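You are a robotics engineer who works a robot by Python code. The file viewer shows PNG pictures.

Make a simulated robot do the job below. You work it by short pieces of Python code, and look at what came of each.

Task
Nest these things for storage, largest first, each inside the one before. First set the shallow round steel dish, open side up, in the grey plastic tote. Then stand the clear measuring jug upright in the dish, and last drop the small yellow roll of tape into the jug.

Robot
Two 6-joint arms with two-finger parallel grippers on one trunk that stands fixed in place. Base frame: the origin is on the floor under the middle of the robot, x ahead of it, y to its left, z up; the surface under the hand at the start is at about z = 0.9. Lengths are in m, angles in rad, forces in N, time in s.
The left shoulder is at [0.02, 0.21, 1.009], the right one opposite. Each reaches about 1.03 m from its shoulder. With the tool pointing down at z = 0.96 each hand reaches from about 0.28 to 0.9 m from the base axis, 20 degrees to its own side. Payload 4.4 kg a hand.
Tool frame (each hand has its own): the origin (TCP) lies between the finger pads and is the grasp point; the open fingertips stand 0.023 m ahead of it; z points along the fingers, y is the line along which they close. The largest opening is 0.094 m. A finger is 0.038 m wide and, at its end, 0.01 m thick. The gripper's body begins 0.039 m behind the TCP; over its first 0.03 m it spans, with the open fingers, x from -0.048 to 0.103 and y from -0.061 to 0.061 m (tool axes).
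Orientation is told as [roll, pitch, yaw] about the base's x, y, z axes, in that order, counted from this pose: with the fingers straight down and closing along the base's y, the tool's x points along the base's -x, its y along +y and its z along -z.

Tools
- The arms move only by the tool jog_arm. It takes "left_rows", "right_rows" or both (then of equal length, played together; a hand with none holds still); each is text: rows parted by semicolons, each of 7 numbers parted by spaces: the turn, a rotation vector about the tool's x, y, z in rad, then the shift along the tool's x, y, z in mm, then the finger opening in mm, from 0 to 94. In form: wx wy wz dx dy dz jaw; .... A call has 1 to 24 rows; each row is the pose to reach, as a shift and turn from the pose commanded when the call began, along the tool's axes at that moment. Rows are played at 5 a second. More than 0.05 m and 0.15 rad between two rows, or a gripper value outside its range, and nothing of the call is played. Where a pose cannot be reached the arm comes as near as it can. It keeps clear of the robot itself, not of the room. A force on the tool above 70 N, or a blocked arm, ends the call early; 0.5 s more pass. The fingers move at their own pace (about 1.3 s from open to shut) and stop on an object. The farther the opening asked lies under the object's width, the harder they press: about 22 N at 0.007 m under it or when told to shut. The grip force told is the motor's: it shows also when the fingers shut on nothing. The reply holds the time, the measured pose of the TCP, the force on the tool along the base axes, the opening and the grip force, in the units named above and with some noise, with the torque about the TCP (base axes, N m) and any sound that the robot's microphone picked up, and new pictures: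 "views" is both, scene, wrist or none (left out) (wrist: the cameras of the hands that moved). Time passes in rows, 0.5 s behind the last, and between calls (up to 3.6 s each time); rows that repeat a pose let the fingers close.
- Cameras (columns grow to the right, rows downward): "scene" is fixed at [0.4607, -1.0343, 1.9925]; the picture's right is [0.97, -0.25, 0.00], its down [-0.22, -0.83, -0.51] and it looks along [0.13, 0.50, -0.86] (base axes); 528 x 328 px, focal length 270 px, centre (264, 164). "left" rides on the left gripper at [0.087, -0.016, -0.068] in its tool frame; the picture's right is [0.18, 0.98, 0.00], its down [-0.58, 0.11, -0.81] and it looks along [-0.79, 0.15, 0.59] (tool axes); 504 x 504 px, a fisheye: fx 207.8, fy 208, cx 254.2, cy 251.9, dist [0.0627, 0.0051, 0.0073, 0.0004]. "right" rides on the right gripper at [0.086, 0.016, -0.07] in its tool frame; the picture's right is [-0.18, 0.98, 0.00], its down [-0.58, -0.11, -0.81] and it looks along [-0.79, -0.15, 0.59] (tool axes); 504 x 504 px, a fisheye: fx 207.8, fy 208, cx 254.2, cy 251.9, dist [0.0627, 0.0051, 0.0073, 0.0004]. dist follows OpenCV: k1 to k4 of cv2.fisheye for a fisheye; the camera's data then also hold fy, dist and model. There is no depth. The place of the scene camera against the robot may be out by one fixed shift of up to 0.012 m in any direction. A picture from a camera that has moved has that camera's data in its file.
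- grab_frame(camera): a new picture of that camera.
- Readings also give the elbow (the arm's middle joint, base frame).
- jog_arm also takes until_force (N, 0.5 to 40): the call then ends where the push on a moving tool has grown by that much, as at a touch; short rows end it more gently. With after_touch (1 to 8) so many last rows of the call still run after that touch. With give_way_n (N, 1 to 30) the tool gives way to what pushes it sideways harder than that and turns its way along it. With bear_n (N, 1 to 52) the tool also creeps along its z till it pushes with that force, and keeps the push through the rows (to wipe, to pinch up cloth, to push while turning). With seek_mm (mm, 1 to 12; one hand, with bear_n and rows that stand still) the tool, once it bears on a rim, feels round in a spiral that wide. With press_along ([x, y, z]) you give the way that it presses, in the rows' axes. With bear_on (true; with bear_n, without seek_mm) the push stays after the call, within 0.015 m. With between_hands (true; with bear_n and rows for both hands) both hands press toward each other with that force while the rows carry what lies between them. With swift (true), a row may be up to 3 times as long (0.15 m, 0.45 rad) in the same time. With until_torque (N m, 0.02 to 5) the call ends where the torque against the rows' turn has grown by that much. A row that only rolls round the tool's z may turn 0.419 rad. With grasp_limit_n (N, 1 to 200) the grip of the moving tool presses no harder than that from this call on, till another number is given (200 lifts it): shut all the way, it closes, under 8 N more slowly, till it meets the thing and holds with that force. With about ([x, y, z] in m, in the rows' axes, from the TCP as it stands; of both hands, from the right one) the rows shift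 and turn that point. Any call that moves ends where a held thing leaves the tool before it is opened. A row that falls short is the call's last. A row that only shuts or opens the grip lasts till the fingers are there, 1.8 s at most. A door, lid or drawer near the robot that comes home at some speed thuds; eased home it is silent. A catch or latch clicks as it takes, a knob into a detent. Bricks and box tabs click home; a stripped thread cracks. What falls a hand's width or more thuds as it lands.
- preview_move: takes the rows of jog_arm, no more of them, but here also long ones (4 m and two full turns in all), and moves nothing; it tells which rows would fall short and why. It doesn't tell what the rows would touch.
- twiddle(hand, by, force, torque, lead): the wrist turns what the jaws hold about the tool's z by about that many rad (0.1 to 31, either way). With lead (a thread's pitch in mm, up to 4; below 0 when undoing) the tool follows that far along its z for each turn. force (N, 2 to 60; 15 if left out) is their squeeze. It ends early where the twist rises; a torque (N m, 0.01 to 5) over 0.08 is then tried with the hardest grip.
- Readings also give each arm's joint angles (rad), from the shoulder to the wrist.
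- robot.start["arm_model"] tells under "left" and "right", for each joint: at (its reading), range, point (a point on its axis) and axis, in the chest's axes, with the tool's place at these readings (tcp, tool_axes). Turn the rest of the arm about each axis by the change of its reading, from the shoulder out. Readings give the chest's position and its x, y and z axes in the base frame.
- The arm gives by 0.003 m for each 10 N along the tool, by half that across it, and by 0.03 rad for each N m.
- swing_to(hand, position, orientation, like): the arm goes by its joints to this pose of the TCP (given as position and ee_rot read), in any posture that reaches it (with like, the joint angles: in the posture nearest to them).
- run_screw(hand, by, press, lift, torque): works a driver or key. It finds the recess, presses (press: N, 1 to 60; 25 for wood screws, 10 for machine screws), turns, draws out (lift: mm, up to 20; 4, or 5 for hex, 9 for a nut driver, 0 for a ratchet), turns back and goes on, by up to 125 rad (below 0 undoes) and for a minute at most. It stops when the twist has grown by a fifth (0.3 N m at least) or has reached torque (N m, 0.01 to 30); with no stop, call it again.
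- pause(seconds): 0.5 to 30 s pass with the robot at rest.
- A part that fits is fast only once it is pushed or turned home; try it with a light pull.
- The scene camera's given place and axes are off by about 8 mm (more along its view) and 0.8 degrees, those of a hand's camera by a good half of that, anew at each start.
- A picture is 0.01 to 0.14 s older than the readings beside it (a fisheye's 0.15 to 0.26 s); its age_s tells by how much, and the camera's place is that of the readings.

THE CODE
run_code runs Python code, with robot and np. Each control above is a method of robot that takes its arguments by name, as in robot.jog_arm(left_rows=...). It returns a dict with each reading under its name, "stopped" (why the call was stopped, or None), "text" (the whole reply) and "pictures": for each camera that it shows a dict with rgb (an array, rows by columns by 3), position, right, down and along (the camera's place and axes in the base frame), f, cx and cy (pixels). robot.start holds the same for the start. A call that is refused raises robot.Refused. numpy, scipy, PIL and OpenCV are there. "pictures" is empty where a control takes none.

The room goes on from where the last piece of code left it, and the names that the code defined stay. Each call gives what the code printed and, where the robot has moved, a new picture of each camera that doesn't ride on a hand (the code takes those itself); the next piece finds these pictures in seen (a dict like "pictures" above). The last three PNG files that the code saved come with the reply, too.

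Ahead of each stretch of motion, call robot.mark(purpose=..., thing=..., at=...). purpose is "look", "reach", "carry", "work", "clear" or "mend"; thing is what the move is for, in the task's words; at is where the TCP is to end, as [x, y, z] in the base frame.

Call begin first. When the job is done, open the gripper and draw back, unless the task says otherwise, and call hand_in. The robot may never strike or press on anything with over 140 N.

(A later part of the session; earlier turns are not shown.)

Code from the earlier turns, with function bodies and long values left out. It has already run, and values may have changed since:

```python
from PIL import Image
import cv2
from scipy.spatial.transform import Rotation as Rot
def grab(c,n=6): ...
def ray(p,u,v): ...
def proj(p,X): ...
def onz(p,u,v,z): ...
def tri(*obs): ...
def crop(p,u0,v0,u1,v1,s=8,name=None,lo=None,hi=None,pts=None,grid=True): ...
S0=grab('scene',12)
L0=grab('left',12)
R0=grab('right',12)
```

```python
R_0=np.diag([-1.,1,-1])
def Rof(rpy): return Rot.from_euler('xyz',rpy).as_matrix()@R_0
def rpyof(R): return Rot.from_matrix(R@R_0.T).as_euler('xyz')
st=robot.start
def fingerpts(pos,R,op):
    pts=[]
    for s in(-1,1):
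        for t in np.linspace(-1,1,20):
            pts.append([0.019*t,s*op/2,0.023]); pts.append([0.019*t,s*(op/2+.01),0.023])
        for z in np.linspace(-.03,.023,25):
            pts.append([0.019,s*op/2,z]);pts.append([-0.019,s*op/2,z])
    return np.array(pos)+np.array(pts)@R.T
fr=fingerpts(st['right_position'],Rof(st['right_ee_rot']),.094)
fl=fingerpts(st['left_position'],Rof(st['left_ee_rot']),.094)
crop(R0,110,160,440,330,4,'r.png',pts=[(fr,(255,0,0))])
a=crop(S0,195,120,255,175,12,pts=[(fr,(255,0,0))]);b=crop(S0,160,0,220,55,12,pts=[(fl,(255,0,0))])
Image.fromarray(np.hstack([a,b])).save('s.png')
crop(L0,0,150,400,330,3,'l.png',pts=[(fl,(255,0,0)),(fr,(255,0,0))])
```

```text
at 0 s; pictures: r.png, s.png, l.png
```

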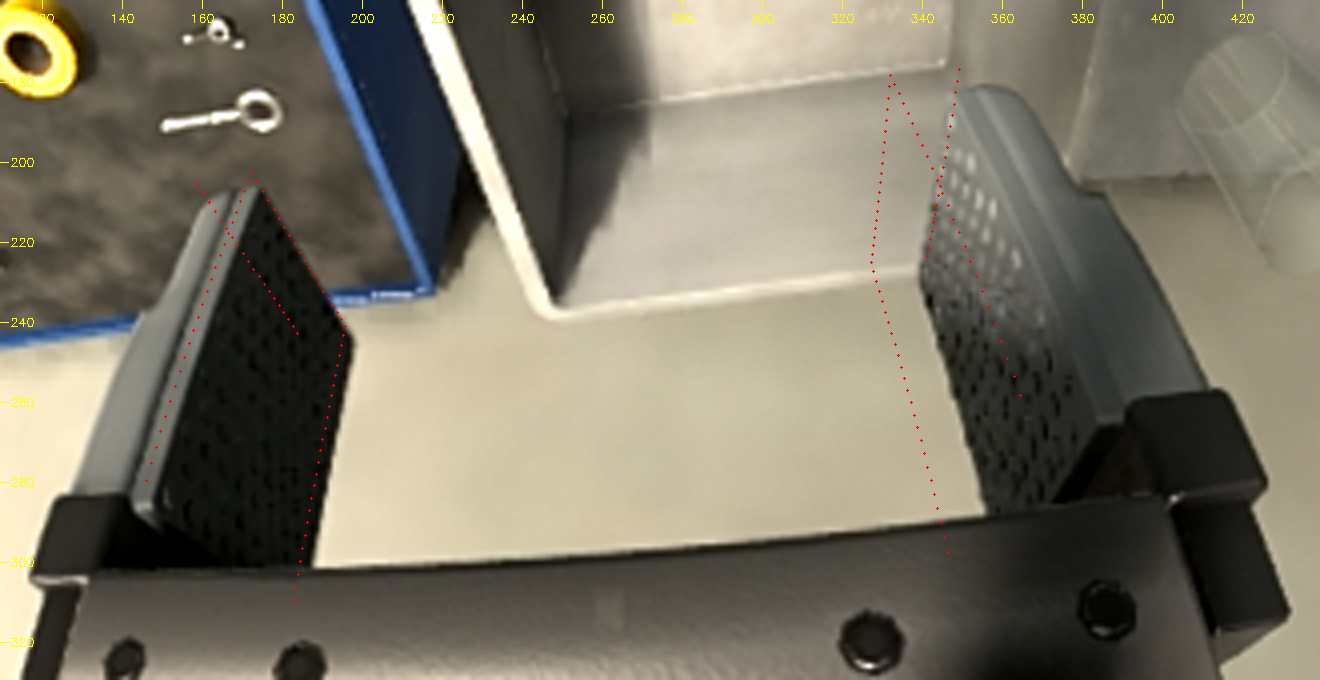

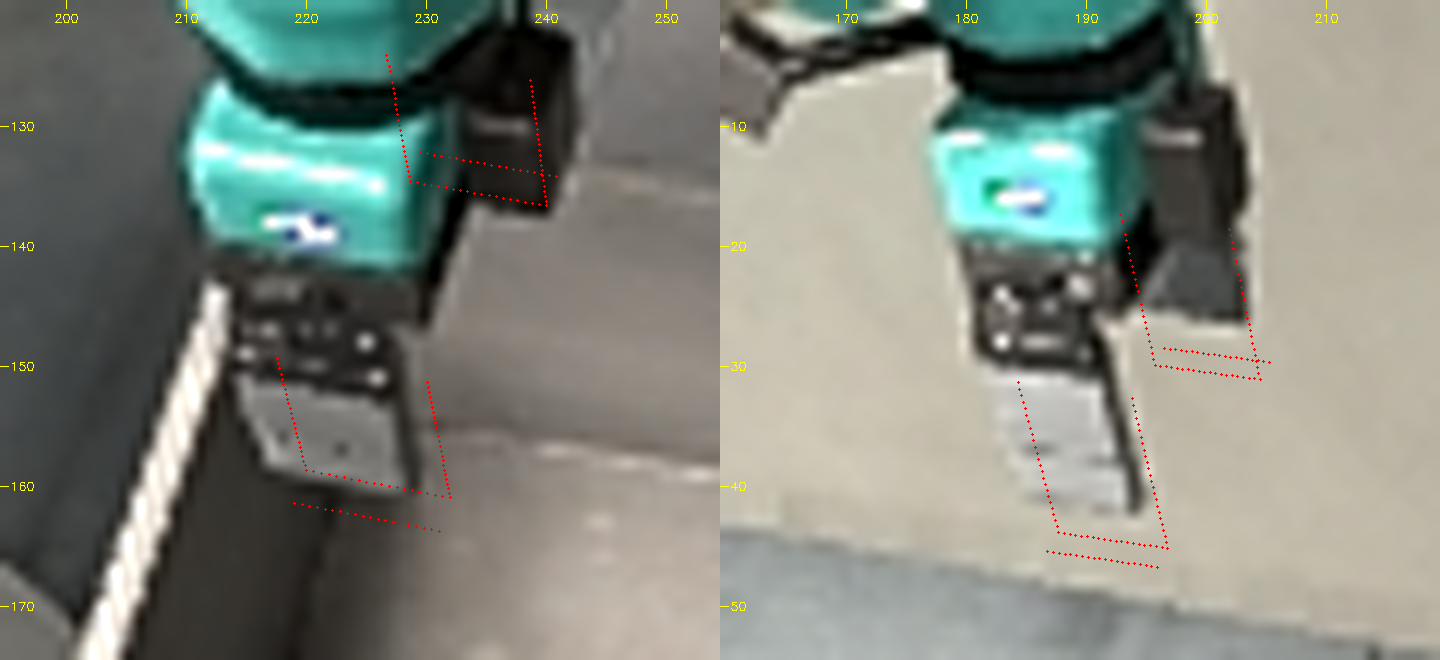

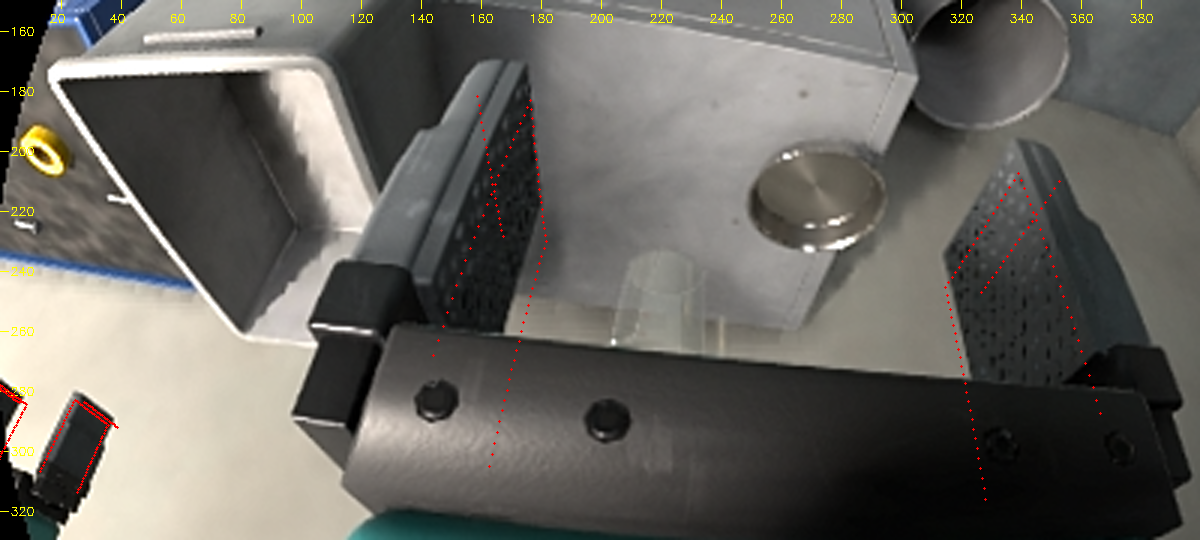

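```python
from scipy.optimize import least_squares
S0['cam']='s';L0['cam']='l';R0['cam']='r'
def toolpt(pos,rpy,q): return np.array(pos)+Rof(rpy)@np.array(q)
rp,rr,lp,lr=st['right_position'],st['right_ee_rot'],st['left_position'],st['left_ee_rot']
known=[(R0,174,206,toolpt(rp,rr,[.019,-.047,.023]),1.5),(R0,198,244.5,toolpt(rp,rr,[-.019,-.047,.023]),1.5),
(R0,346.5,181.5,toolpt(rp,rr,[.019,.047,.023]),1.5),(R0,339.3,228,toolpt(rp,rr,[-.019,.047,.023]),1.5),
(L0,175.3,170.5,toolpt(lp,lr,[.019,-.047,.023]),1.5),(L0,179.5,217,toolpt(lp,lr,[-.019,-.047,.023]),1.5),
(L0,338,196,toolpt(lp,lr,[.019,.047,.023]),1.5),(L0,314,235,toolpt(lp,lr,[-.019,.047,.023]),1.5),
(S0,216.5,158.5,toolpt(rp,rr,[.019,-.056,.023]),1),(S0,228.5,160.8,toolpt(rp,rr,[-.019,-.056,.023]),1),
(S0,185.5,41.5,toolpt(lp,lr,[.019,-.056,.023]),1),(S0,194,42.7,toolpt(lp,lr,[-.019,-.056,.023]),1),(S0,203.5,26.3,toolpt(lp,lr,[-.019,.047,.023]),1),
(L0,25.5,280.5,toolpt(rp,rr,[.019,.056,.023]),1),(L0,37.5,289,toolpt(rp,rr,[-.019,.056,.023]),1)]
tracks={'t_spot':[(S0,296,112.5),(L0,244.7,223.3),(R0,449.5,149)],'t_spot2':[(S0,262,101),(L0,267.3,180.7)],
't_spot3':[(S0,297.5,125),(L0,222,225),(R0,425.8,154.6)],'t_spot4':[(S0,264,113.8),(L0,237.8,184.5)],
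't_corner':[(S0,258.5,86),(L0,305.5,175)],
'jugf':[(S0,315.2,127),(L0,221.3,240.3),(R0,418,180.5)],
'rimNR':[(S0,198.5,190),(L0,17.5,174),(R0,175,40)],'rimFR':[(S0,301,209),(L0,80.5,261.5),(R0,247,237.5)],
'f_FL':[(S0,301.3,167),(R0,345.7,176)],'f_FR':[(L0,98.5,225.5),(R0,251,189)],'f_m1':[(S0,256.5,178),(R0,307,109)],'f_m2':[(S0,244.5,163),(R0,336.5,73.5)],
'cart':[(S0,200.7,223),(L0,25,156),(R0,152.5,66)],'cart2':[(S0,315,253.5),(R0,216,232)],
'tape':[(S0,230.0,286.1),(L0,13.3,201),(R0,116.7,172.7)],'eye':[(S0,263.2,257.5),(R0,174.3,187.2)],'wing':[(S0,247.3,253),(R0,164.1,167.5)]}
CAL={c:np.zeros(6) for c in 'slr'}
def cor(p,cal=None):
    c=(cal or CAL)[p['cam']];A=np.stack([p['right'],p['down'],p['along']],1)
    q=dict(p);q['position']=p['position']+A@c[:3];B=A@Rot.from_rotvec(c[3:]).as_matrix()
    q['right'],q['down'],q['along']=B.T;return q
def BA(verbose=True,zprior=None):
    global CAL,PT
    names=list(tracks);X0=[tri(*tracks[n])[0] for n in names]
    def res(x):
        cal={c:x[6*i:6*i+6] for i,c in enumerate('slr')};r=[];cache={}
        def C(p):
            if id(p) not in cache: cache[id(p)]=cor(p,cal)
            return cache[id(p)]
        r+=list(cal['s']/[.008,.008,.012,.01,.01,.01])
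        for c in 'lr': r+=list(cal[c]/[.004,.004,.005,.006,.006,.006])
        for p,u,v,X,s in known: r+=list((proj(C(p),X)[0]-[u,v])/s)
        for i,n in enumerate(names):
            X=x[20+3*i:23+3*i]
            for p,u,v in tracks[n]: r+=list((proj(C(p),X)[0]-[u,v])/(1.2 if n[:3] in('rim','car') else .5))
            if n[:2]=='t_': r.append((X[2]-x[18])/.001)
            if n[:2]=='f_': r.append((X[2]-x[19])/.001)
        r.append((x[19]-x[18]-.004)/.003)
        if zprior: r.append((x[18]-zprior)/.001)
        return np.array(r)
    s=least_squares(res,np.r_[np.zeros(18),.9,.905,np.ravel(X0)],x_scale=.01)
    x=s.x;CAL={c:x[6*i:6*i+6] for i,c in enumerate('slr')};PT={n:x[20+3*i:23+3*i] for i,n in enumerate(names)}
    print(CAL,'table',x[18],'floor',x[19],'rms',np.sqrt(np.mean(s.fun**2)))
    if verbose:
        for n in names: print(n,PT[n],[np.round(proj(cor(p),PT[n])[0]-[u,v],1).tolist() for p,u,v in tracks[n]])
        print([np.round(proj(cor(p),X)[0]-[u,v],1).tolist() for p,u,v,X,s in known])
BA()
```

```text
{'s': array([ 0.0042, -0.0003,  0.0058, -0.0091,  0.0036, -0.0083]), 'l': array([ 0.0001,  0.0065,  0.0009, -0.0054,  0.0046,  0.0037]), 'r': array([-0.0042, -0.0032,  0.0076,  0.002 , -0.002 , -0.0026])} table 0.9011716080449401 floor 0.9069503526362951 rms 0.42040334624860726
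t_spot [ 0.8728 -0.1571  0.901 ] [[0.0, 0.0], [-0.1, 0.2], [0.2, -0.1]]
t_spot2 [ 0.7189 -0.036   0.9012] [[0.0, 0.1], [0.0, -0.0]]
t_spot3 [ 0.855  -0.2375  0.901 ] [[0.1, -0.1], [-0.2, -0.2], [0.1, 0.1]]
t_spot4 [ 0.7072 -0.1235  0.901 ] [[-0.0, -0.2], [-0.1, 0.0]]
t_corner [0.7275 0.0764 0.9013] [[0.1, 0.3], [0.1, -0.0]]
jugf [ 0.9362 -0.2741  0.9026] [[-0.1, 0.1], [0.2, 0.3], [-0.1, -0.1]]
rimNR [ 0.3413 -0.5656  1.0739] [[-0.1, -0.0], [-0.4, -0.2], [0.2, 0.2]]
rimFR [ 0.686  -0.7312  1.0755] [[-0.1, 0.2], [-0.2, -0.4], [0.3, 0.3]]
f_FL [ 0.7942 -0.4805  0.907 ] [[0.2, -0.1], [-0.1, -0.1]]
f_FR [ 0.681  -0.7198  0.9071] [[0.2, -0.3], [-0.1, 0.1]]
f_m1 [ 0.5786 -0.4855  0.9069] [[-0.2, 0.1], [0.1, 0.1]]
f_m2 [ 0.544  -0.3949  0.9069] [[-0.0, -0.1], [-0.0, 0.0]]
cart [ 0.3156 -0.6512  0.9637] [[-0.3, -0.2], [0.2, -0.0], [-0.1, 0.1]]
cart2 [ 0.7069 -0.8723  0.9664] [[-0.3, 0.3], [0.3, 0.2]]
tape [ 0.386  -0.9033  0.9747] [[0.1, -0.0], [0.1, 0.1], [-0.1, -0.1]]
eye [ 0.5209 -0.8375  0.9632] [[0.1, -0.1], [-0.1, -0.1]]
wing [ 0.468  -0.808   0.9653] [[0.1, -0.0], [-0.1, -0.0]]
[[0.7, -1.1], [1.2, 0.9], [-0.6, -1.0], [-1.3, 1.3], [-0.2, -0.3], [0.6, 2.1], [-0.1, -1.1], [-0.1, 0.0], [-0.0, -0.1], [0.1, 0.0], [-0.5, -0.5], [0.3, -0.3], [-0.5, 0.5], [0.3, 0.0], [-0.7, 0.0]]
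at 0 s; pictures: none, as the robot has not moved
```

```python
def circ(c,r,z,n=90):
    t=np.linspace(0,2*np.pi,n,endpoint=False);return np.stack([c[0]+r*np.cos(t),c[1]+r*np.sin(t),z+0*t],1)
def fitcirc(obs,x0,fixz=None,fixc=None):
    ob=[(cor(p),uv) for p,uv in obs]
    def res(x):
        r=[]
        for p,uv in ob:
            for u,v in uv:
                X=onz(p,u,v,x[2]);d=X[:2]-x[:2];n=np.linalg.norm(d)
                r.append((n-x[3])/np.linalg.norm(X-p['position'])*p['f'])
        if fixz is not None: r.append((x[2]-fixz)*1e5)
        if fixc is not None: r+=list((x[:2]-fixc)*1e5)
        return r
    s=least_squares(res,x0,x_scale=.01);return s.x,np.sqrt(np.mean(s.fun**2))
def cp(u0,v0,s,pts): return [(u0+x/s-.5,v0+y/s-.5) for x,y in pts]
dr=[(L0,cp(190,180,9,[(530,340),(555,415),(620,462),(720,485),(820,472),(905,422),(952,330),(925,250),(850,190),(750,170),(650,190),(565,255)])),
(S0,cp(255,70,12,[(180,285),(210,215),(290,175),(370,165),(450,190),(505,245),(520,310),(480,385),(400,420),(310,425),(230,385)])),
(R0,cp(390,100,8,[(643,130),(600,200),(587,270),(605,345),(645,415),(700,438),(760,435)]))]
d1=fitcirc(dr,[.83,-.05,.94,.07]);print('dish rim',d1)
df=[(L0,cp(190,180,9,[(565,295),(590,360),(650,398),(720,410),(800,398),(870,360),(910,290)])),
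(S0,cp(255,70,12,[(205,320),(240,270),(300,242),(380,243),(460,285),(495,335)])),
(R0,cp(390,100,8,[(685,185),(645,250),(632,320),(645,360),(700,368),(760,345)]))]
d2=fitcirc(df,[.83,-.05,.91,.06]);print('dish floor',d2)
jb=[(L0,cp(190,180,9,[(180,530),(220,490),(280,480),(350,495),(388,550),(360,598),(290,612),(215,590)])),
(S0,cp(255,70,12,[(612,680),(640,625),(720,598),(800,635),(843,700),(805,765),(730,783),(650,752)])),
(R0,cp(390,100,8,[(113,690),(140,630),(200,570),(270,543),(320,560),(337,610),(300,688),(240,735),(170,750)]))]
j1=fitcirc(jb,[.93,-.27,.91,.05]);print('jug base',j1)
jt=[(S0,cp(255,70,12,[(645,460),(670,385),(800,345),(925,400),(948,470),(910,545),(760,580),(670,545)])),
(R0,cp(390,100,8,[(275,950),(295,1010),(350,1030),(440,995),(530,930),(570,850),(555,790),(520,770),(320,840)]))]
j2=fitcirc(jt,[.93,-.27,1.03,.06]);print('jug top',j2)
tp=[(R0,cp(80,130,10,[(255,395),(275,345),(330,320),(410,340),(470,400),(490,470),(460,530),(400,545),(320,510),(270,450)])),
(S0,cp(150,215,6,[(425,430),(445,383),(487,366),(527,388),(543,428),(522,476),(480,494),(440,475)]))]
t1=fitcirc(tp,[.386,-.9,.975,.035]);print('tape',t1)
pts=[(circ(x[:2],x[3],x[2]),c) for (x,_),c in [(d1,(255,0,0)),(d2,(0,255,0)),(j1,(255,0,0)),(j2,(0,0,255))]]
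crop(cor(S0),255,70,345,145,12,'s.png',pts=pts)
crop(cor(L0),190,180,315,280,9,'l.png',pts=pts)
crop(cor(R0),390,100,504,240,8,'r.png',pts=pts)
```

```text
dish rim (array([ 0.8368, -0.0524,  0.9328,  0.079 ]), np.float64(1.5966852422363282))
dish floor (array([ 0.8323, -0.0512,  0.9235,  0.0571]), np.float64(1.1802218271733695))
jug base (array([ 0.9361, -0.2741,  0.9036,  0.0477]), np.float64(0.5138241669113333))
jug top (array([ 0.9385, -0.2737,  1.042 ,  0.0612]), np.float64(0.9781445623529863))
tape (array([ 0.3867, -0.9032,  0.9755,  0.0329]), np.float64(0.22259081807606268))
at 0 s; pictures: s.png, l.png, r.png
```

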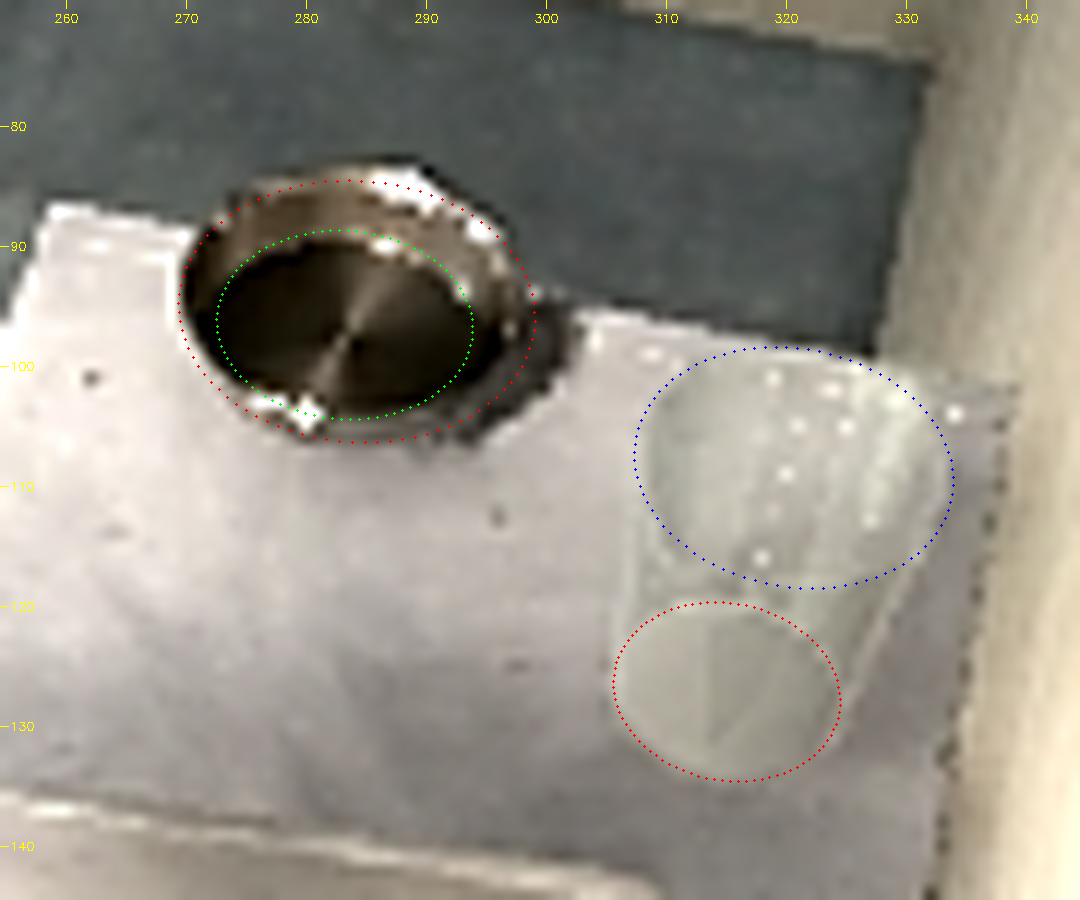

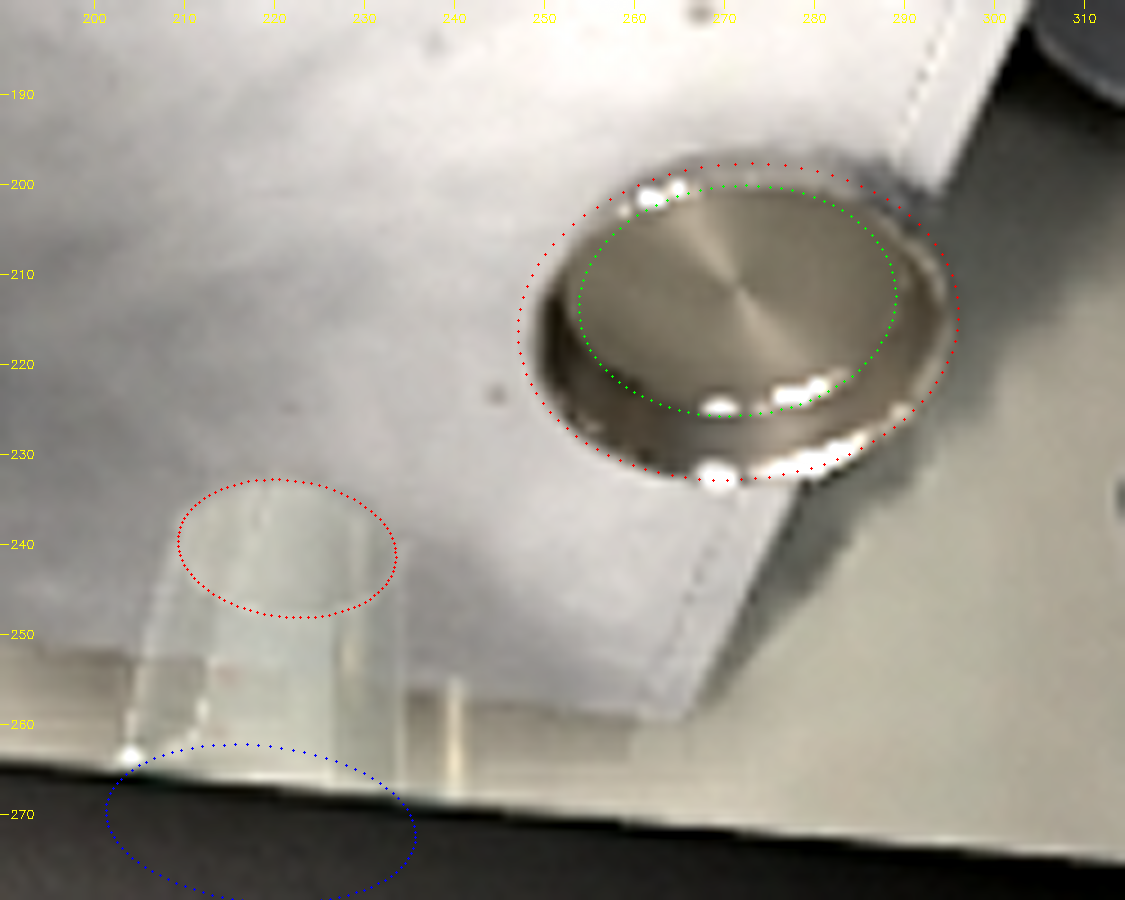

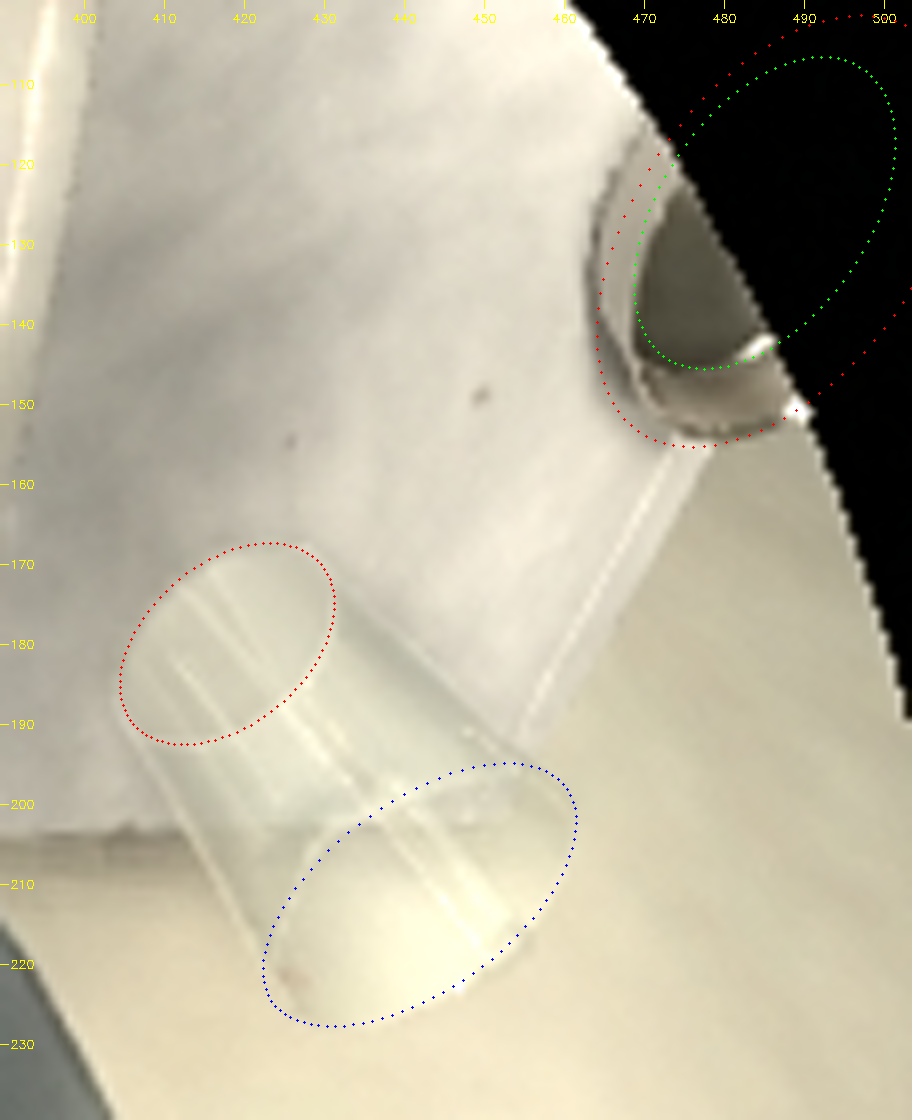

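```python
dr=[(L0,cp(190,180,9,[(530,340),(555,415),(620,462),(720,485),(820,472),(905,422),(952,330),(925,250),(850,195),(750,178),(650,195),(565,255)])),
(S0,cp(255,70,12,[(180,285),(210,215),(290,175),(370,165),(450,190),(505,245),(520,310),(480,375),(400,415),(310,418),(230,380)])),
(R0,cp(390,100,8,[(678,185),(638,250),(625,320),(632,380),(660,422),(700,438),(760,435)]))]
d1=fitcirc(dr,[.83,-.05,.94,.07]);print('dish rim',d1)
df=[(L0,cp(190,180,9,[(565,295),(590,360),(650,398),(720,410),(800,398),(870,360),(910,290)])),
(S0,cp(255,70,12,[(205,320),(240,270),(300,242),(380,243),(460,285),(495,335)])),
(R0,cp(390,100,8,[(645,360),(700,368),(760,345)]))]
d2=fitcirc(df,[.83,-.05,.91,.06]);print('dish floor',d2)
d2=fitcirc(df,[.83,-.05,.91,.06],fixc=d1[0][:2]);print('dish floor',d2)
print(fitcirc([(R0,cp(390,100,8,[(643,130),(600,200),(590,270),(605,335)]))],[.83,-.05,.91,.06],fixc=d1[0][:2],fixz=.903))
print('centre',tri((cor(S0),283.7,97.5),(cor(L0),271.3,212)))
print('spout',tri((cor(L0),204,263.5),(cor(R0),429.5,204)))
print('handle',onz(cor(L0),240.3,255,.95),onz(cor(R0),425,187,.95),onz(cor(L0),240.3,255,.97),onz(cor(R0),425,187,.97))
print('wall',onz(cor(S0),339,102,.901),onz(cor(S0),317,234,.901),onz(cor(L0),265.5,259.5,.901))
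AM=st['arm_model'];CH=np.array([0,0,1.0086])
def fk(q,h='right',full=False):
    m=AM[h];Rm=np.eye(3);t=np.zeros(3);pts=[]
    for i in range(7):
        p=np.array(m['point'][i]);pts.append(Rm@p+t+CH)
        a=np.array(m['axis'][i])
        if not a.any(): continue
        Ri=Rot.from_rotvec(a/np.linalg.norm(a)*(q[i]-m['at'][i])).as_matrix()
        t=t+Rm@(p-Ri@p);Rm=Rm@Ri
    o=(Rm@np.array(m['tcp'])+t+CH,Rm@np.array(m['tool_axes']).T)
    return o+(np.array(pts),) if full else o
def ik(pos,R,q0=None,h='right'):
    m=AM[h];idx=[0,1,3,4,5,6];rg=np.array(m['range'])[idx];q0=np.array(m['at'] if q0 is None else q0,float)
    def f(x):
        q=np.zeros(7);q[idx]=x;p,Rr=fk(q,h);return np.r_[p-pos,.3*Rot.from_matrix(Rr@R.T).as_rotvec()]
    s=least_squares(f,np.clip(q0[idx],rg[:,0]+1e-4,rg[:,1]-1e-4),bounds=(rg[:,0],rg[:,1]));q=np.zeros(7);q[idx]=s.x
    return q,np.linalg.norm(s.fun)
for n,p,y in [('dish near',[.765,-.065,.93],0),('dish right',[.83,-.12,.93],0),('dish left',[.80,.01,.93],0),('jug left',[.90,-.23,1.03],0),('jug right',[.93,-.33,1.03],0),('jug left hi',[.90,-.23,1.15],0),('jug left hi',[.8,-.33,1.25],0),('tape',[.386,-.903,.98],-1),('tape hi',[.386,-.903,1.1],-1)]:
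    print(n,ik(np.array(p),Rof([0,0,y])))
```

```text
dish rim (array([ 0.8325, -0.0508,  0.9422,  0.0758]), np.float64(0.3273326848293294))
dish floor (array([ 0.8336, -0.0511,  0.9132,  0.0633]), np.float64(0.2547319081838678))
dish floor (array([ 0.8325, -0.0508,  0.9139,  0.0635]), np.float64(0.2731104471058871))
(array([ 0.8325, -0.0508,  0.903 ,  0.0597]), np.float64(0.6981664316684802))
centre (array([ 0.835 , -0.0513,  0.9138]), [array([-0.1,  0.1]), array([0.2, 0.3])])
spout (array([ 0.8911, -0.3081,  1.0322]), [array([0.1, 0.4]), array([-0.2, -0.5])])
handle [ 0.9868 -0.2117  0.95  ] [ 0.9224 -0.2757  0.95  ] [ 0.9601 -0.2015  0.97  ] [ 0.8986 -0.286   0.97  ]
wall [ 1.1213 -0.1427  0.901 ] [ 0.7581 -0.7908  0.901 ] [ 1.1174 -0.1414  0.901 ]
dish near (array([-0.3099,  1.0295,  0.    ,  1.1681, -0.3781,  1.0858,  0.5115]), np.float64(3.21456075062907e-08))
dish right (array([-0.2256,  1.1799,  0.    ,  0.7764, -0.3558,  1.2848,  0.344 ]), np.float64(2.6951500255992907e-11))
dish left (array([-0.3803,  1.2165,  0.    ,  0.8143, -0.3407,  1.2629,  0.5092]), np.float64(9.278495963705582e-12))
jug left (array([-0.1372,  1.2643,  0.    ,  0.2638, -0.363 ,  1.5802,  0.1136]), np.float64(0.04679810906920682))
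jug right (array([-0.0333,  1.2344,  0.    ,  0.2667, -0.3765,  1.5167,  0.007 ]), np.float64(0.07843604083129198))
jug left hi (array([-0.1882,  1.1435,  0.    ,  0.2655, -0.3776,  1.6619,  0.1174]), np.float64(0.07634763262522146))
jug left hi (array([-0.1309,  0.9702,  0.    ,  0.2649, -0.3859,  1.8686, -0.0016]), np.float64(0.03964675800949353))
tape (array([ 0.9252,  0.6843,  0.    ,  0.9283, -0.219 ,  1.2526,  0.1145]), np.float64(8.228618618842636e-13))
tape hi (array([ 0.888 ,  0.6626,  0.    ,  0.6572, -0.2182,  1.5465,  0.0869]), np.float64(5.333798704443142e-08))
at 0 s; pictures: none, as the robot has not moved
```

```python
from scipy.interpolate import PchipInterpolator, CubicSpline
from scipy.spatial.transform import Slerp
CMD=dict(p=np.array(st['right_position']),R=Rof([0,0,-.473]),j=94.)
def mkrows(poses):
    out=[]
    for p,R,j in poses:
        w=Rot.from_matrix(CMD['R'].T@R).as_rotvec();d=CMD['R'].T@(np.array(p)-CMD['p'])*1000
        out.append(' '.join(['%.4f'%a for a in w]+['%.2f'%a for a in d]+['%.1f'%j]))
    return '; '.join(out)
def path(way,step=.042,rstep=.12,n=None):
    # way: list of (p,R or None,jaw or None); smooth curve through the points, eased at both ends
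    P=np.array([CMD['p']]+[w[0] for w in way],float)
    s=np.r_[0,np.cumsum(np.maximum(np.linalg.norm(np.diff(P,axis=0),axis=1),1e-4))];s/=s[-1]
    f=PchipInterpolator(s,P)
    Rs=[(0,CMD['R'])]+[(s[i+1],w[1]) for i,w in enumerate(way) if w[1] is not None]
    if Rs[-1][0]<1: Rs.append((1,Rs[-1][1]))
    sl=Slerp([a for a,b in Rs],Rot.from_matrix([b for a,b in Rs]))
    Js=[(0,CMD['j'])]+[(s[i+1],w[2]) for i,w in enumerate(way) if w[2] is not None]
    for m in ([n] if n else range(2,80)):
        k=np.arange(m)+.5;v=np.minimum(1,np.minimum(k,m-k)/2.5+.1);t=np.clip(np.cumsum(v)/v.sum(),0,1)
        tt=np.r_[0,t];pp=f(tt);rr_=sl(tt)
        if np.linalg.norm(np.diff(pp,axis=0),axis=1).max()<=step and (rr_[:-1].inv()*rr_[1:]).magnitude().max()<=rstep: break
    return [(f(a),sl(a).as_matrix(),np.interp(a,*zip(*Js))) for a in t]
def show(r):
    print({k:r[k] for k in ['stopped','time_s','right_position','right_ee_rot','right_force','right_ft_torque','right_opening','right_grasp_force','right_joint angles']})
    ex=[l for l in r['text'].split('\n') if not l.startswith(('left_','right_','chest','time_s'))]
    if ex: print(ex)
def play(poses,**kw):
    global LAST
    assert len(poses)<=24,len(poses)
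    r=robot.jog_arm(right_rows=mkrows(poses),**kw);LAST=r
    if r['stopped']: CMD.update(p=np.array(r['right_position']),R=Rof(r['right_ee_rot']),j=poses[-1][2])
    else: CMD.update(p=np.array(poses[-1][0]),R=poses[-1][1],j=poses[-1][2])
    show(r);print('err',np.array(r['right_position'])-poses[-1][0]);return r
def prev(poses):
    print(len(poses),robot.preview_move(right_rows=mkrows(poses))['text'][:600])
def er(a): a=np.radians(a);return np.array([np.cos(a),np.sin(a),0])
ez=np.array([0,0,1.])
def Rdish(az,lean):
    l=np.radians(lean);z=-np.cos(l)*ez-np.sin(l)*er(az);x=er(az-90);return np.stack([x,np.cross(z,x),z],1)
DC=np.array([.833,-.051,0]);Rg=Rdish(205,15)
G=DC+.072*er(205)+.941*ez
pre=G-.085*Rg[:,2]
ps=path([([.64,-.29,1.22],None,None),(pre,Rg,50)])
print(pre,rpyof(Rg));prev(ps)
robot.mark(purpose='reach',thing='shallow round steel dish',at=G.tolist())
play(ps)
R1=grab('right',8);R1['cam']='r'
crop(R1,0,0,504,504,2,'r.png',lo=0,hi=200,grid=False)
```

```text
[ 0.7478 -0.0907  1.0231] [ 0.2618  0.     -1.1345]
18 every row is in reach
{'stopped': None, 'time_s': 4.0, 'right_position': [0.7482, -0.0907, 1.0242], 'right_ee_rot': [0.258, 0.0, -1.133], 'right_force': [-0.6, 0.3, -0.2], 'right_ft_torque': [-0.01, 0.0, 0.01], 'right_opening': 0.0498, 'right_grasp_force': 0.0, 'right_joint angles': [-0.318, 0.789, 0.0, 1.405, -0.405, 0.836, 1.669]}
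["right joints allow a turn about the tool's z of: [1.222, -4.538]"]
err [0.0004 0.     0.0011]
at 4 s; pictures: scene, r.png
```

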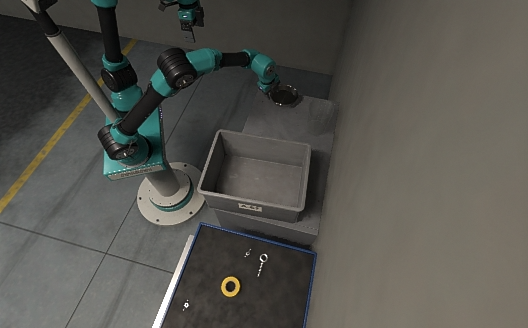

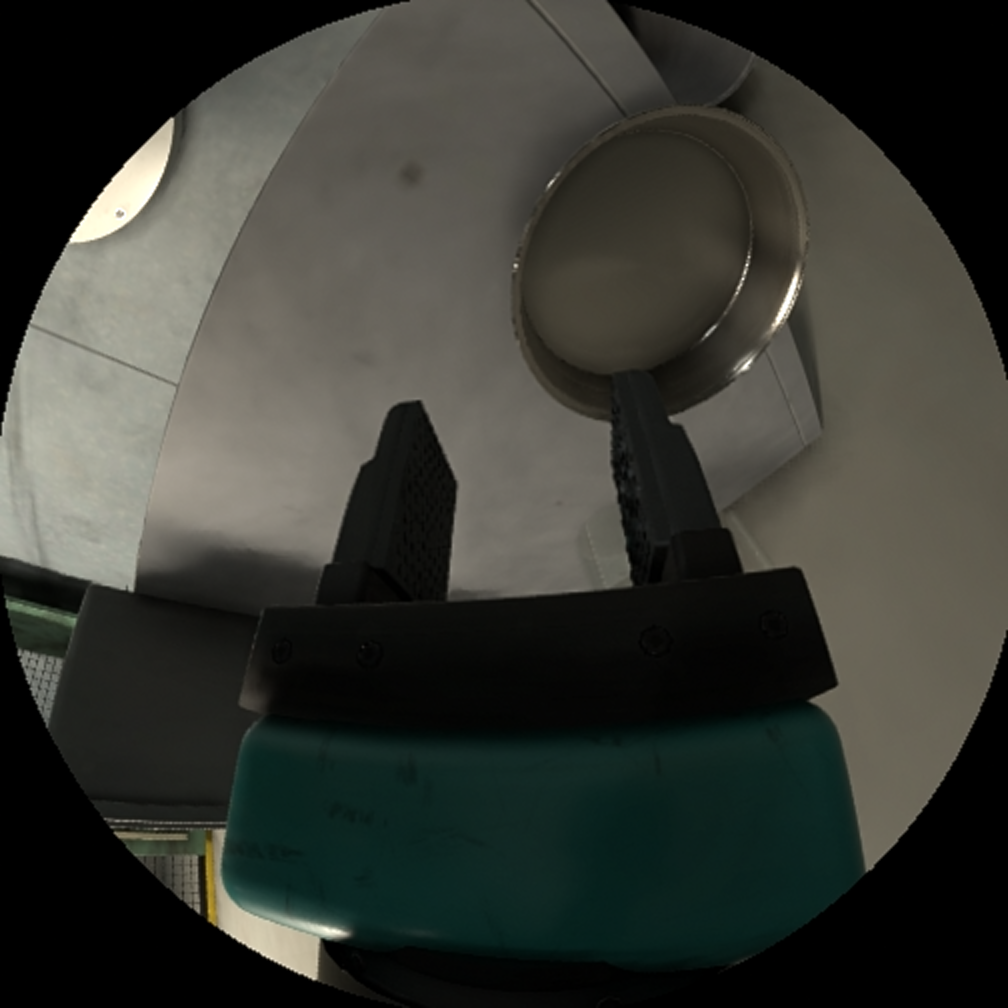

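```python
print(proj(cor(R1),[PT['t_spot2'],PT['t_spot4'],PT['t_spot3'],PT['t_spot']]))
S1=grab('scene',12);S1['cam']='s'
pts=[(circ(x[:2],x[3],x[2]),c) for (x,_),c in [(d1,(255,0,0)),(d2,(0,255,0)),(j1,(255,0,0))]]
crop(cor(R1),245,40,420,220,6,'r.png',pts=pts)
crop(cor(R1),160,70,400,300,5,'l.png',pts=pts)
crop(cor(S1),190,120,330,240,8,'s.png')
```

```text
[[202.4589  87.9788]
 [180.9918 180.8646]
 [280.1188 252.1534]
 [310.7315 212.3388]]
at 4 s; pictures: r.png, l.png, s.png
```

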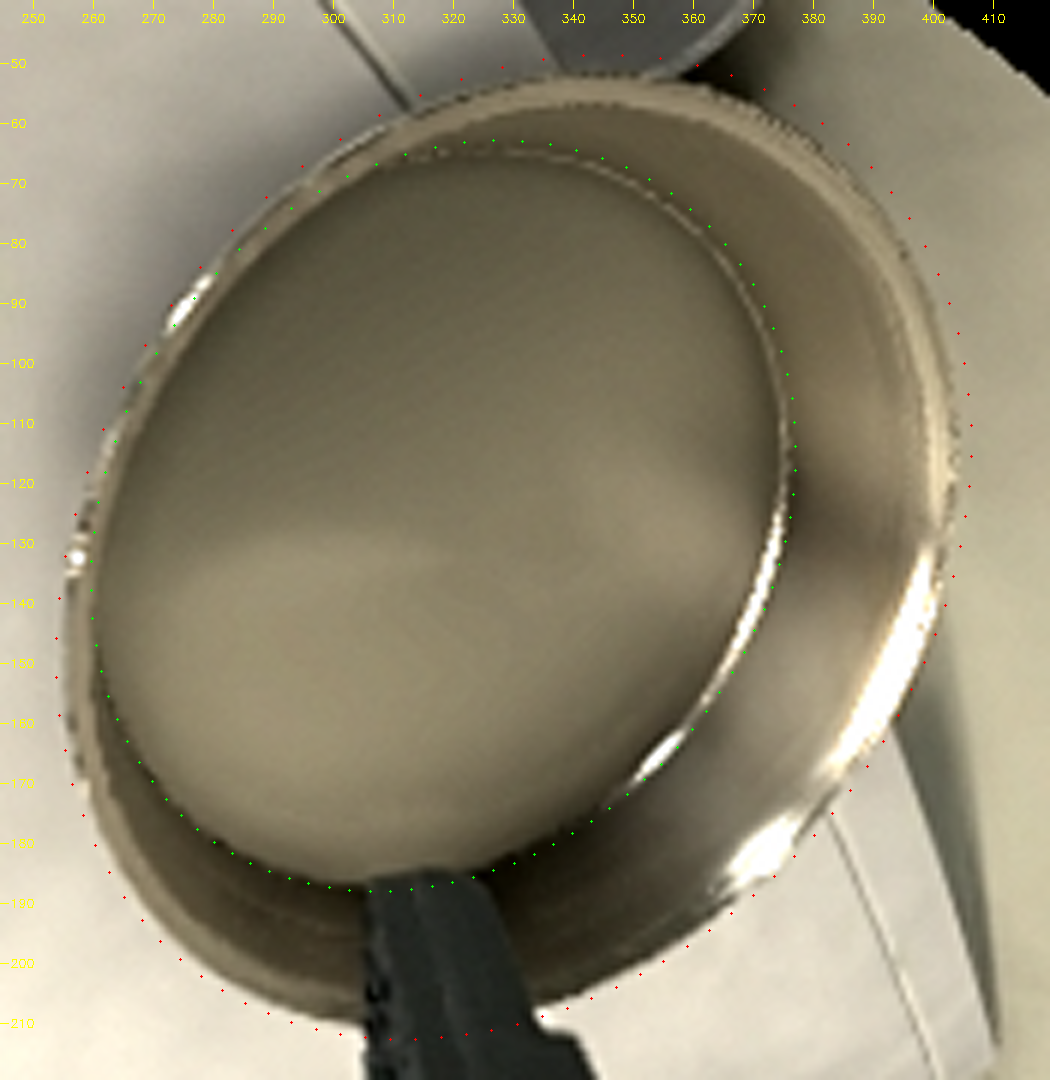

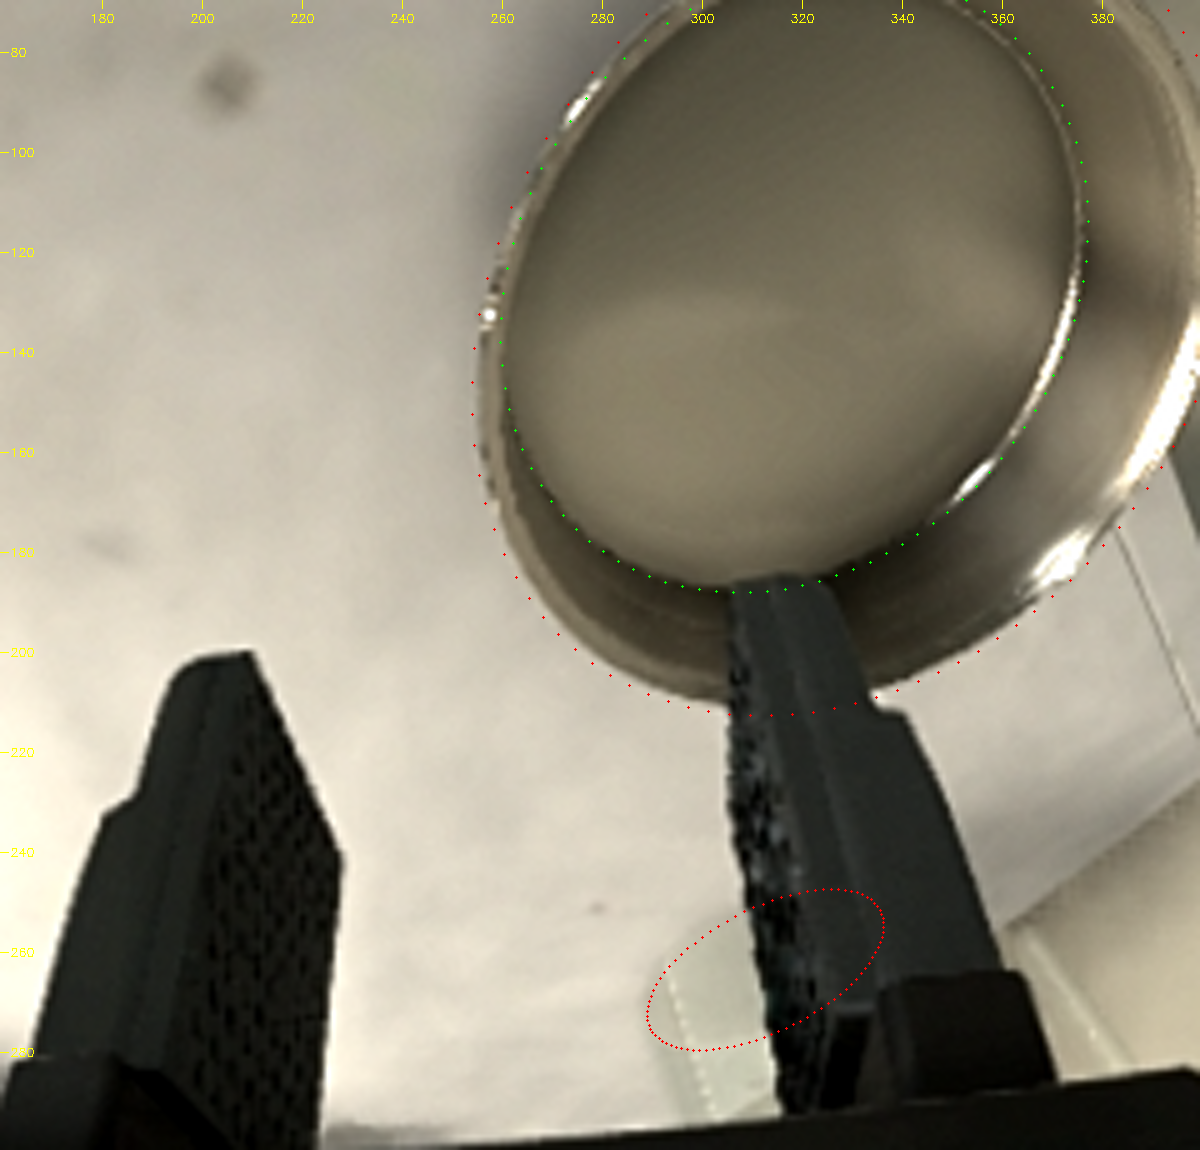

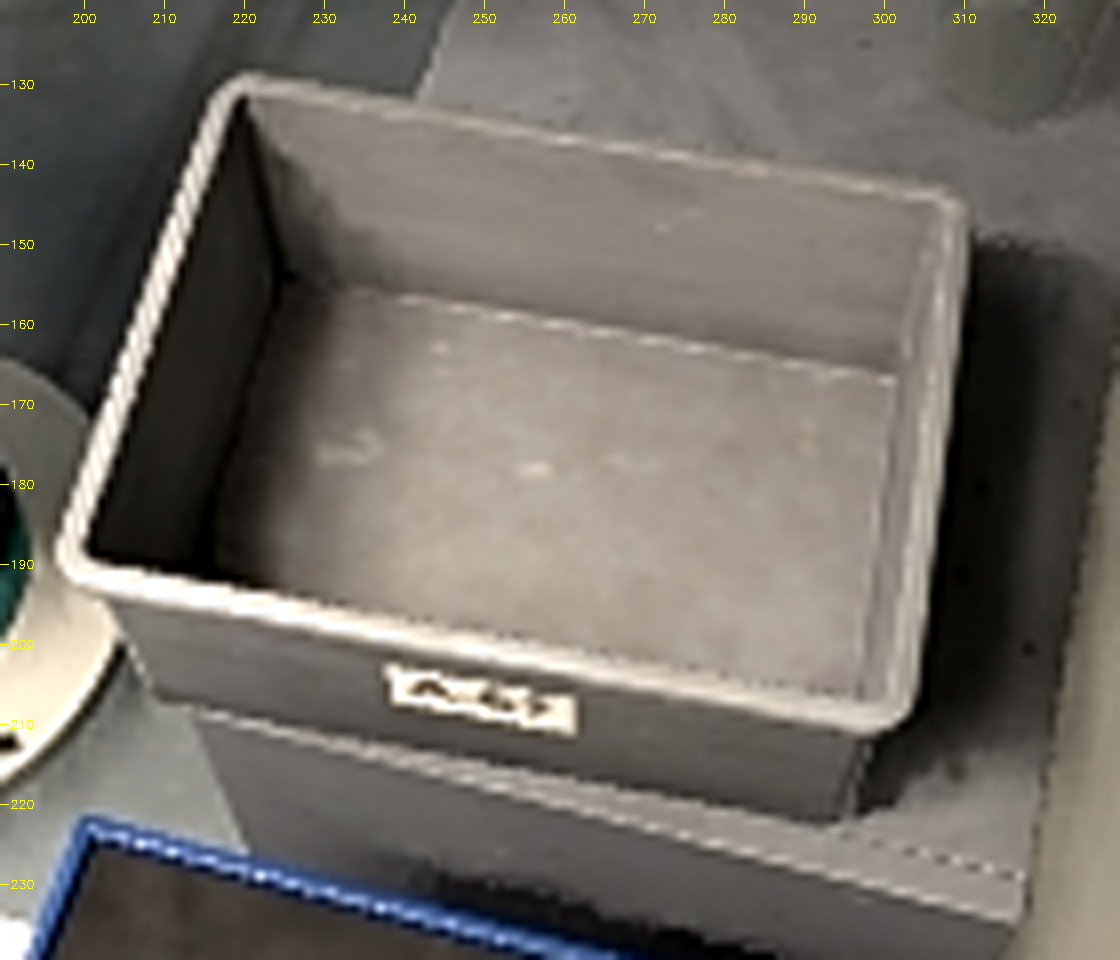

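```python
tracks['t_spot2'].append((R1,205,86.7));tracks['t_spot3'].append((R1,279,251.2))
BA(False)
rim1=cp(245,40,6,[(64,650),(75,540),(105,430),(170,305),(260,205),(350,138),(470,92),(590,72),(700,85),(800,135),(890,230),(945,350),(957,460),(940,600),(895,720),(830,820),(740,895),(640,965),(560,1003),(350,1020),(240,980),(150,905),(90,800)])
in1=cp(245,40,6,[(95,660),(102,550),(135,430),(200,300),(290,205),(480,115),(590,104),(700,122),(790,175),(870,270),(920,400),(922,500),(340,988),(240,945),(160,870),(110,780)])
fl1=cp(245,40,6,[(420,158),(500,152),(600,168),(700,230),(765,330),(786,450),(765,590),(710,700),(640,780),(560,840),(340,885),(250,855),(170,790),(120,720)])
d1=fitcirc(dr+[(R1,rim1)],[.83,-.05,.94,.07]);print('dish rim',d1)
print('inner',fitcirc([(R1,in1)],[.83,-.05,.94,.07],fixc=d1[0][:2]))
d2=fitcirc(df+[(R1,fl1)],[.83,-.05,.91,.06]);print('dish floor',d2)
TC=np.array([onz(cor(S1),u,v,1.075) for u,v in cp(190,120,8,[(238,92),(947,212),(893,712),(82,558)])]);print(TC,TC.mean(0))
print([np.linalg.norm(TC[i]-TC[(i+1)%4]) for i in range(4)],np.degrees(np.arctan2(*(TC[1]-TC[0]+TC[2]-TC[3])[1::-1])))
```

```text
{'s': array([ 0.0049, -0.001 ,  0.0046, -0.0104,  0.0031, -0.0081]), 'l': array([ 0.0001,  0.0068,  0.0007, -0.0035,  0.0052,  0.0034]), 'r': array([-0.0041, -0.0031,  0.0077,  0.0026, -0.0024, -0.0048])} table 0.8990519384848534 floor 0.905077694453126 rms 0.4380295759613374
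dish rim (array([ 0.8333, -0.051 ,  0.9399,  0.075 ]), np.float64(0.7763989346061064))
inner (array([ 0.8333, -0.051 ,  0.9352,  0.0707]), np.float64(0.7108580468451534))
dish floor (array([ 0.8333, -0.0513,  0.9121,  0.0629]), np.float64(0.33810842410423597))
[[ 0.4619 -0.316   1.075 ]
 [ 0.7999 -0.4798  1.075 ]
 [ 0.6879 -0.7297  1.075 ]
 [ 0.3464 -0.565   1.075 ]] [ 0.574  -0.5226  1.075 ]
[np.float64(0.37563583191619176), np.float64(0.2738054024294558), np.float64(0.3790752544333989), np.float64(0.27441035222929555)] -25.798987550139934
at 4 s; pictures: none, as the robot has not moved
```

```python
DC=np.array([.8333,-.051,0]);Rg=Rdish(205,19)
G=DC+.0715*er(205)+.938*ez
robot.mark(purpose='reach',thing='shallow round steel dish',at=G.tolist())
ps=path([(G,Rg,24)],step=.022)
ps.append((G,Rg,0))
play(ps)
R2=grab('right',8);R2['cam']='r'
pts=[(circ(x[:2],x[3],x[2]),c) for (x,_),c in [(d1,(255,0,0)),(d2,(0,255,0)),(j1,(255,0,0))]]
crop(cor(R2),150,50,504,330,3,'r.png',pts=pts)
```

```text
{'stopped': None, 'time_s': 6.8, 'right_position': [0.7686, -0.0818, 0.9391], 'right_ee_rot': [0.331, -0.001, -1.139], 'right_force': [-1.2, 0.4, -0.2], 'right_ft_torque': [0.02, 0.13, 0.03], 'right_opening': 0.0057, 'right_grasp_force': 22.1, 'right_joint angles': [-0.274, 0.89, 0.0, 1.456, -0.489, 0.611, 1.735]}
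["right joints allow a turn about the tool's z of: [1.222, -4.712]"]
err [ 0.0001 -0.0006  0.0011]
at 7 s; pictures: scene, r.png
```

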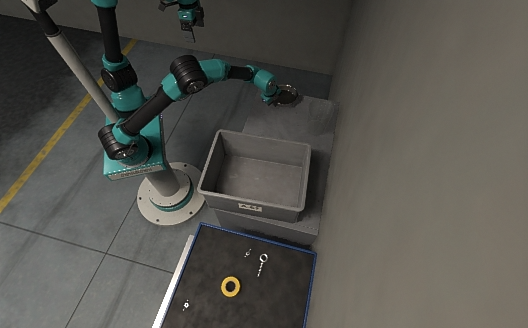

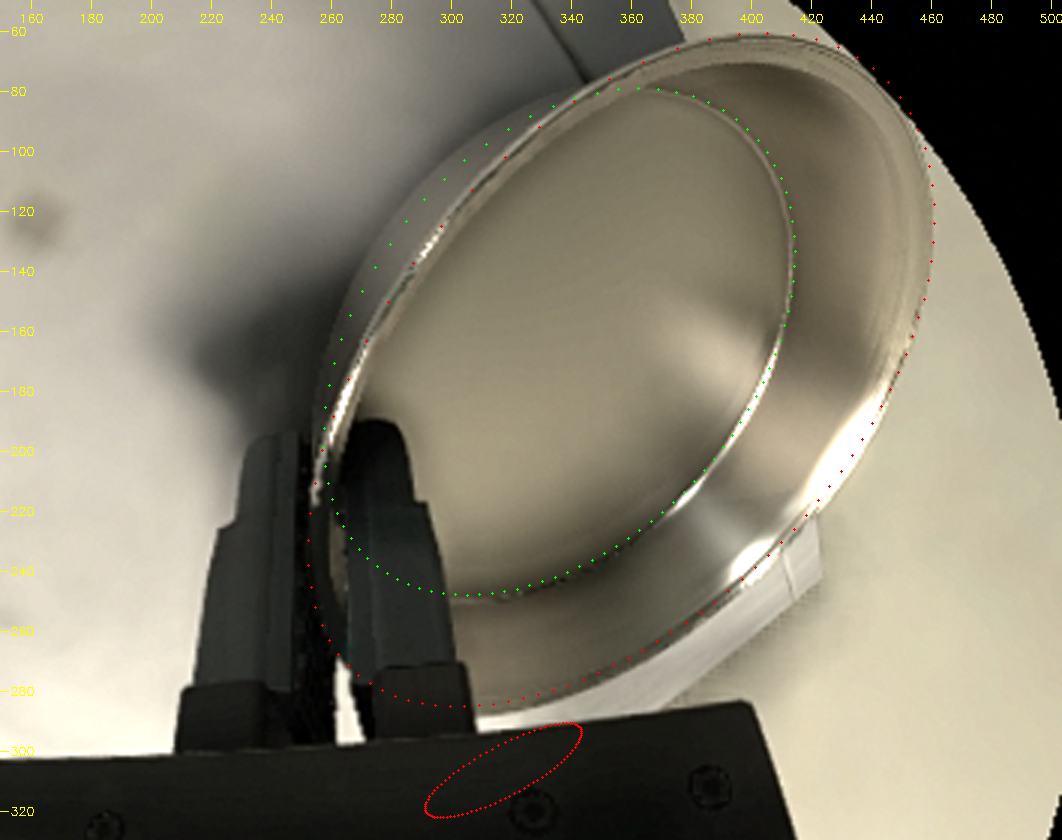

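```python
TOTE=np.array([.574,-.5226,0]);U=er(-25.8);V=er(64.2)
DT=TOTE+.02*U
Rp=Rdish(169,19);Gp=DT+.0715*er(169)+.944*ez
robot.mark(purpose='carry',thing='shallow round steel dish',at=Gp.tolist())
play(path([(G+[-.006,-.012,.09],Rg,0)],step=.03))
R3=grab('right',8);R3['cam']='r'
a=crop(cor(R3),150,30,504,330,3,'r.png')
q=dict(cor(R2));q['rgb']=R3['rgb'];crop(q,150,30,504,330,3,'r.png',pts=pts[:2])
```

```text
{'stopped': None, 'time_s': 8.7, 'right_position': [0.7618, -0.094, 1.0308], 'right_ee_rot': [0.329, 0.0, -1.136], 'right_force': [-0.8, -0.3, -2.3], 'right_ft_torque': [-0.09, 0.18, -0.02], 'right_opening': 0.006, 'right_grasp_force': 21.9, 'right_joint angles': [-0.307, 0.787, 0.0, 1.391, -0.407, 0.775, 1.656]}
["right joints allow a turn about the tool's z of: [1.222, -4.538]"]
err [-0.0007 -0.0008  0.0028]
at 9 s; pictures: scene, r.png
```

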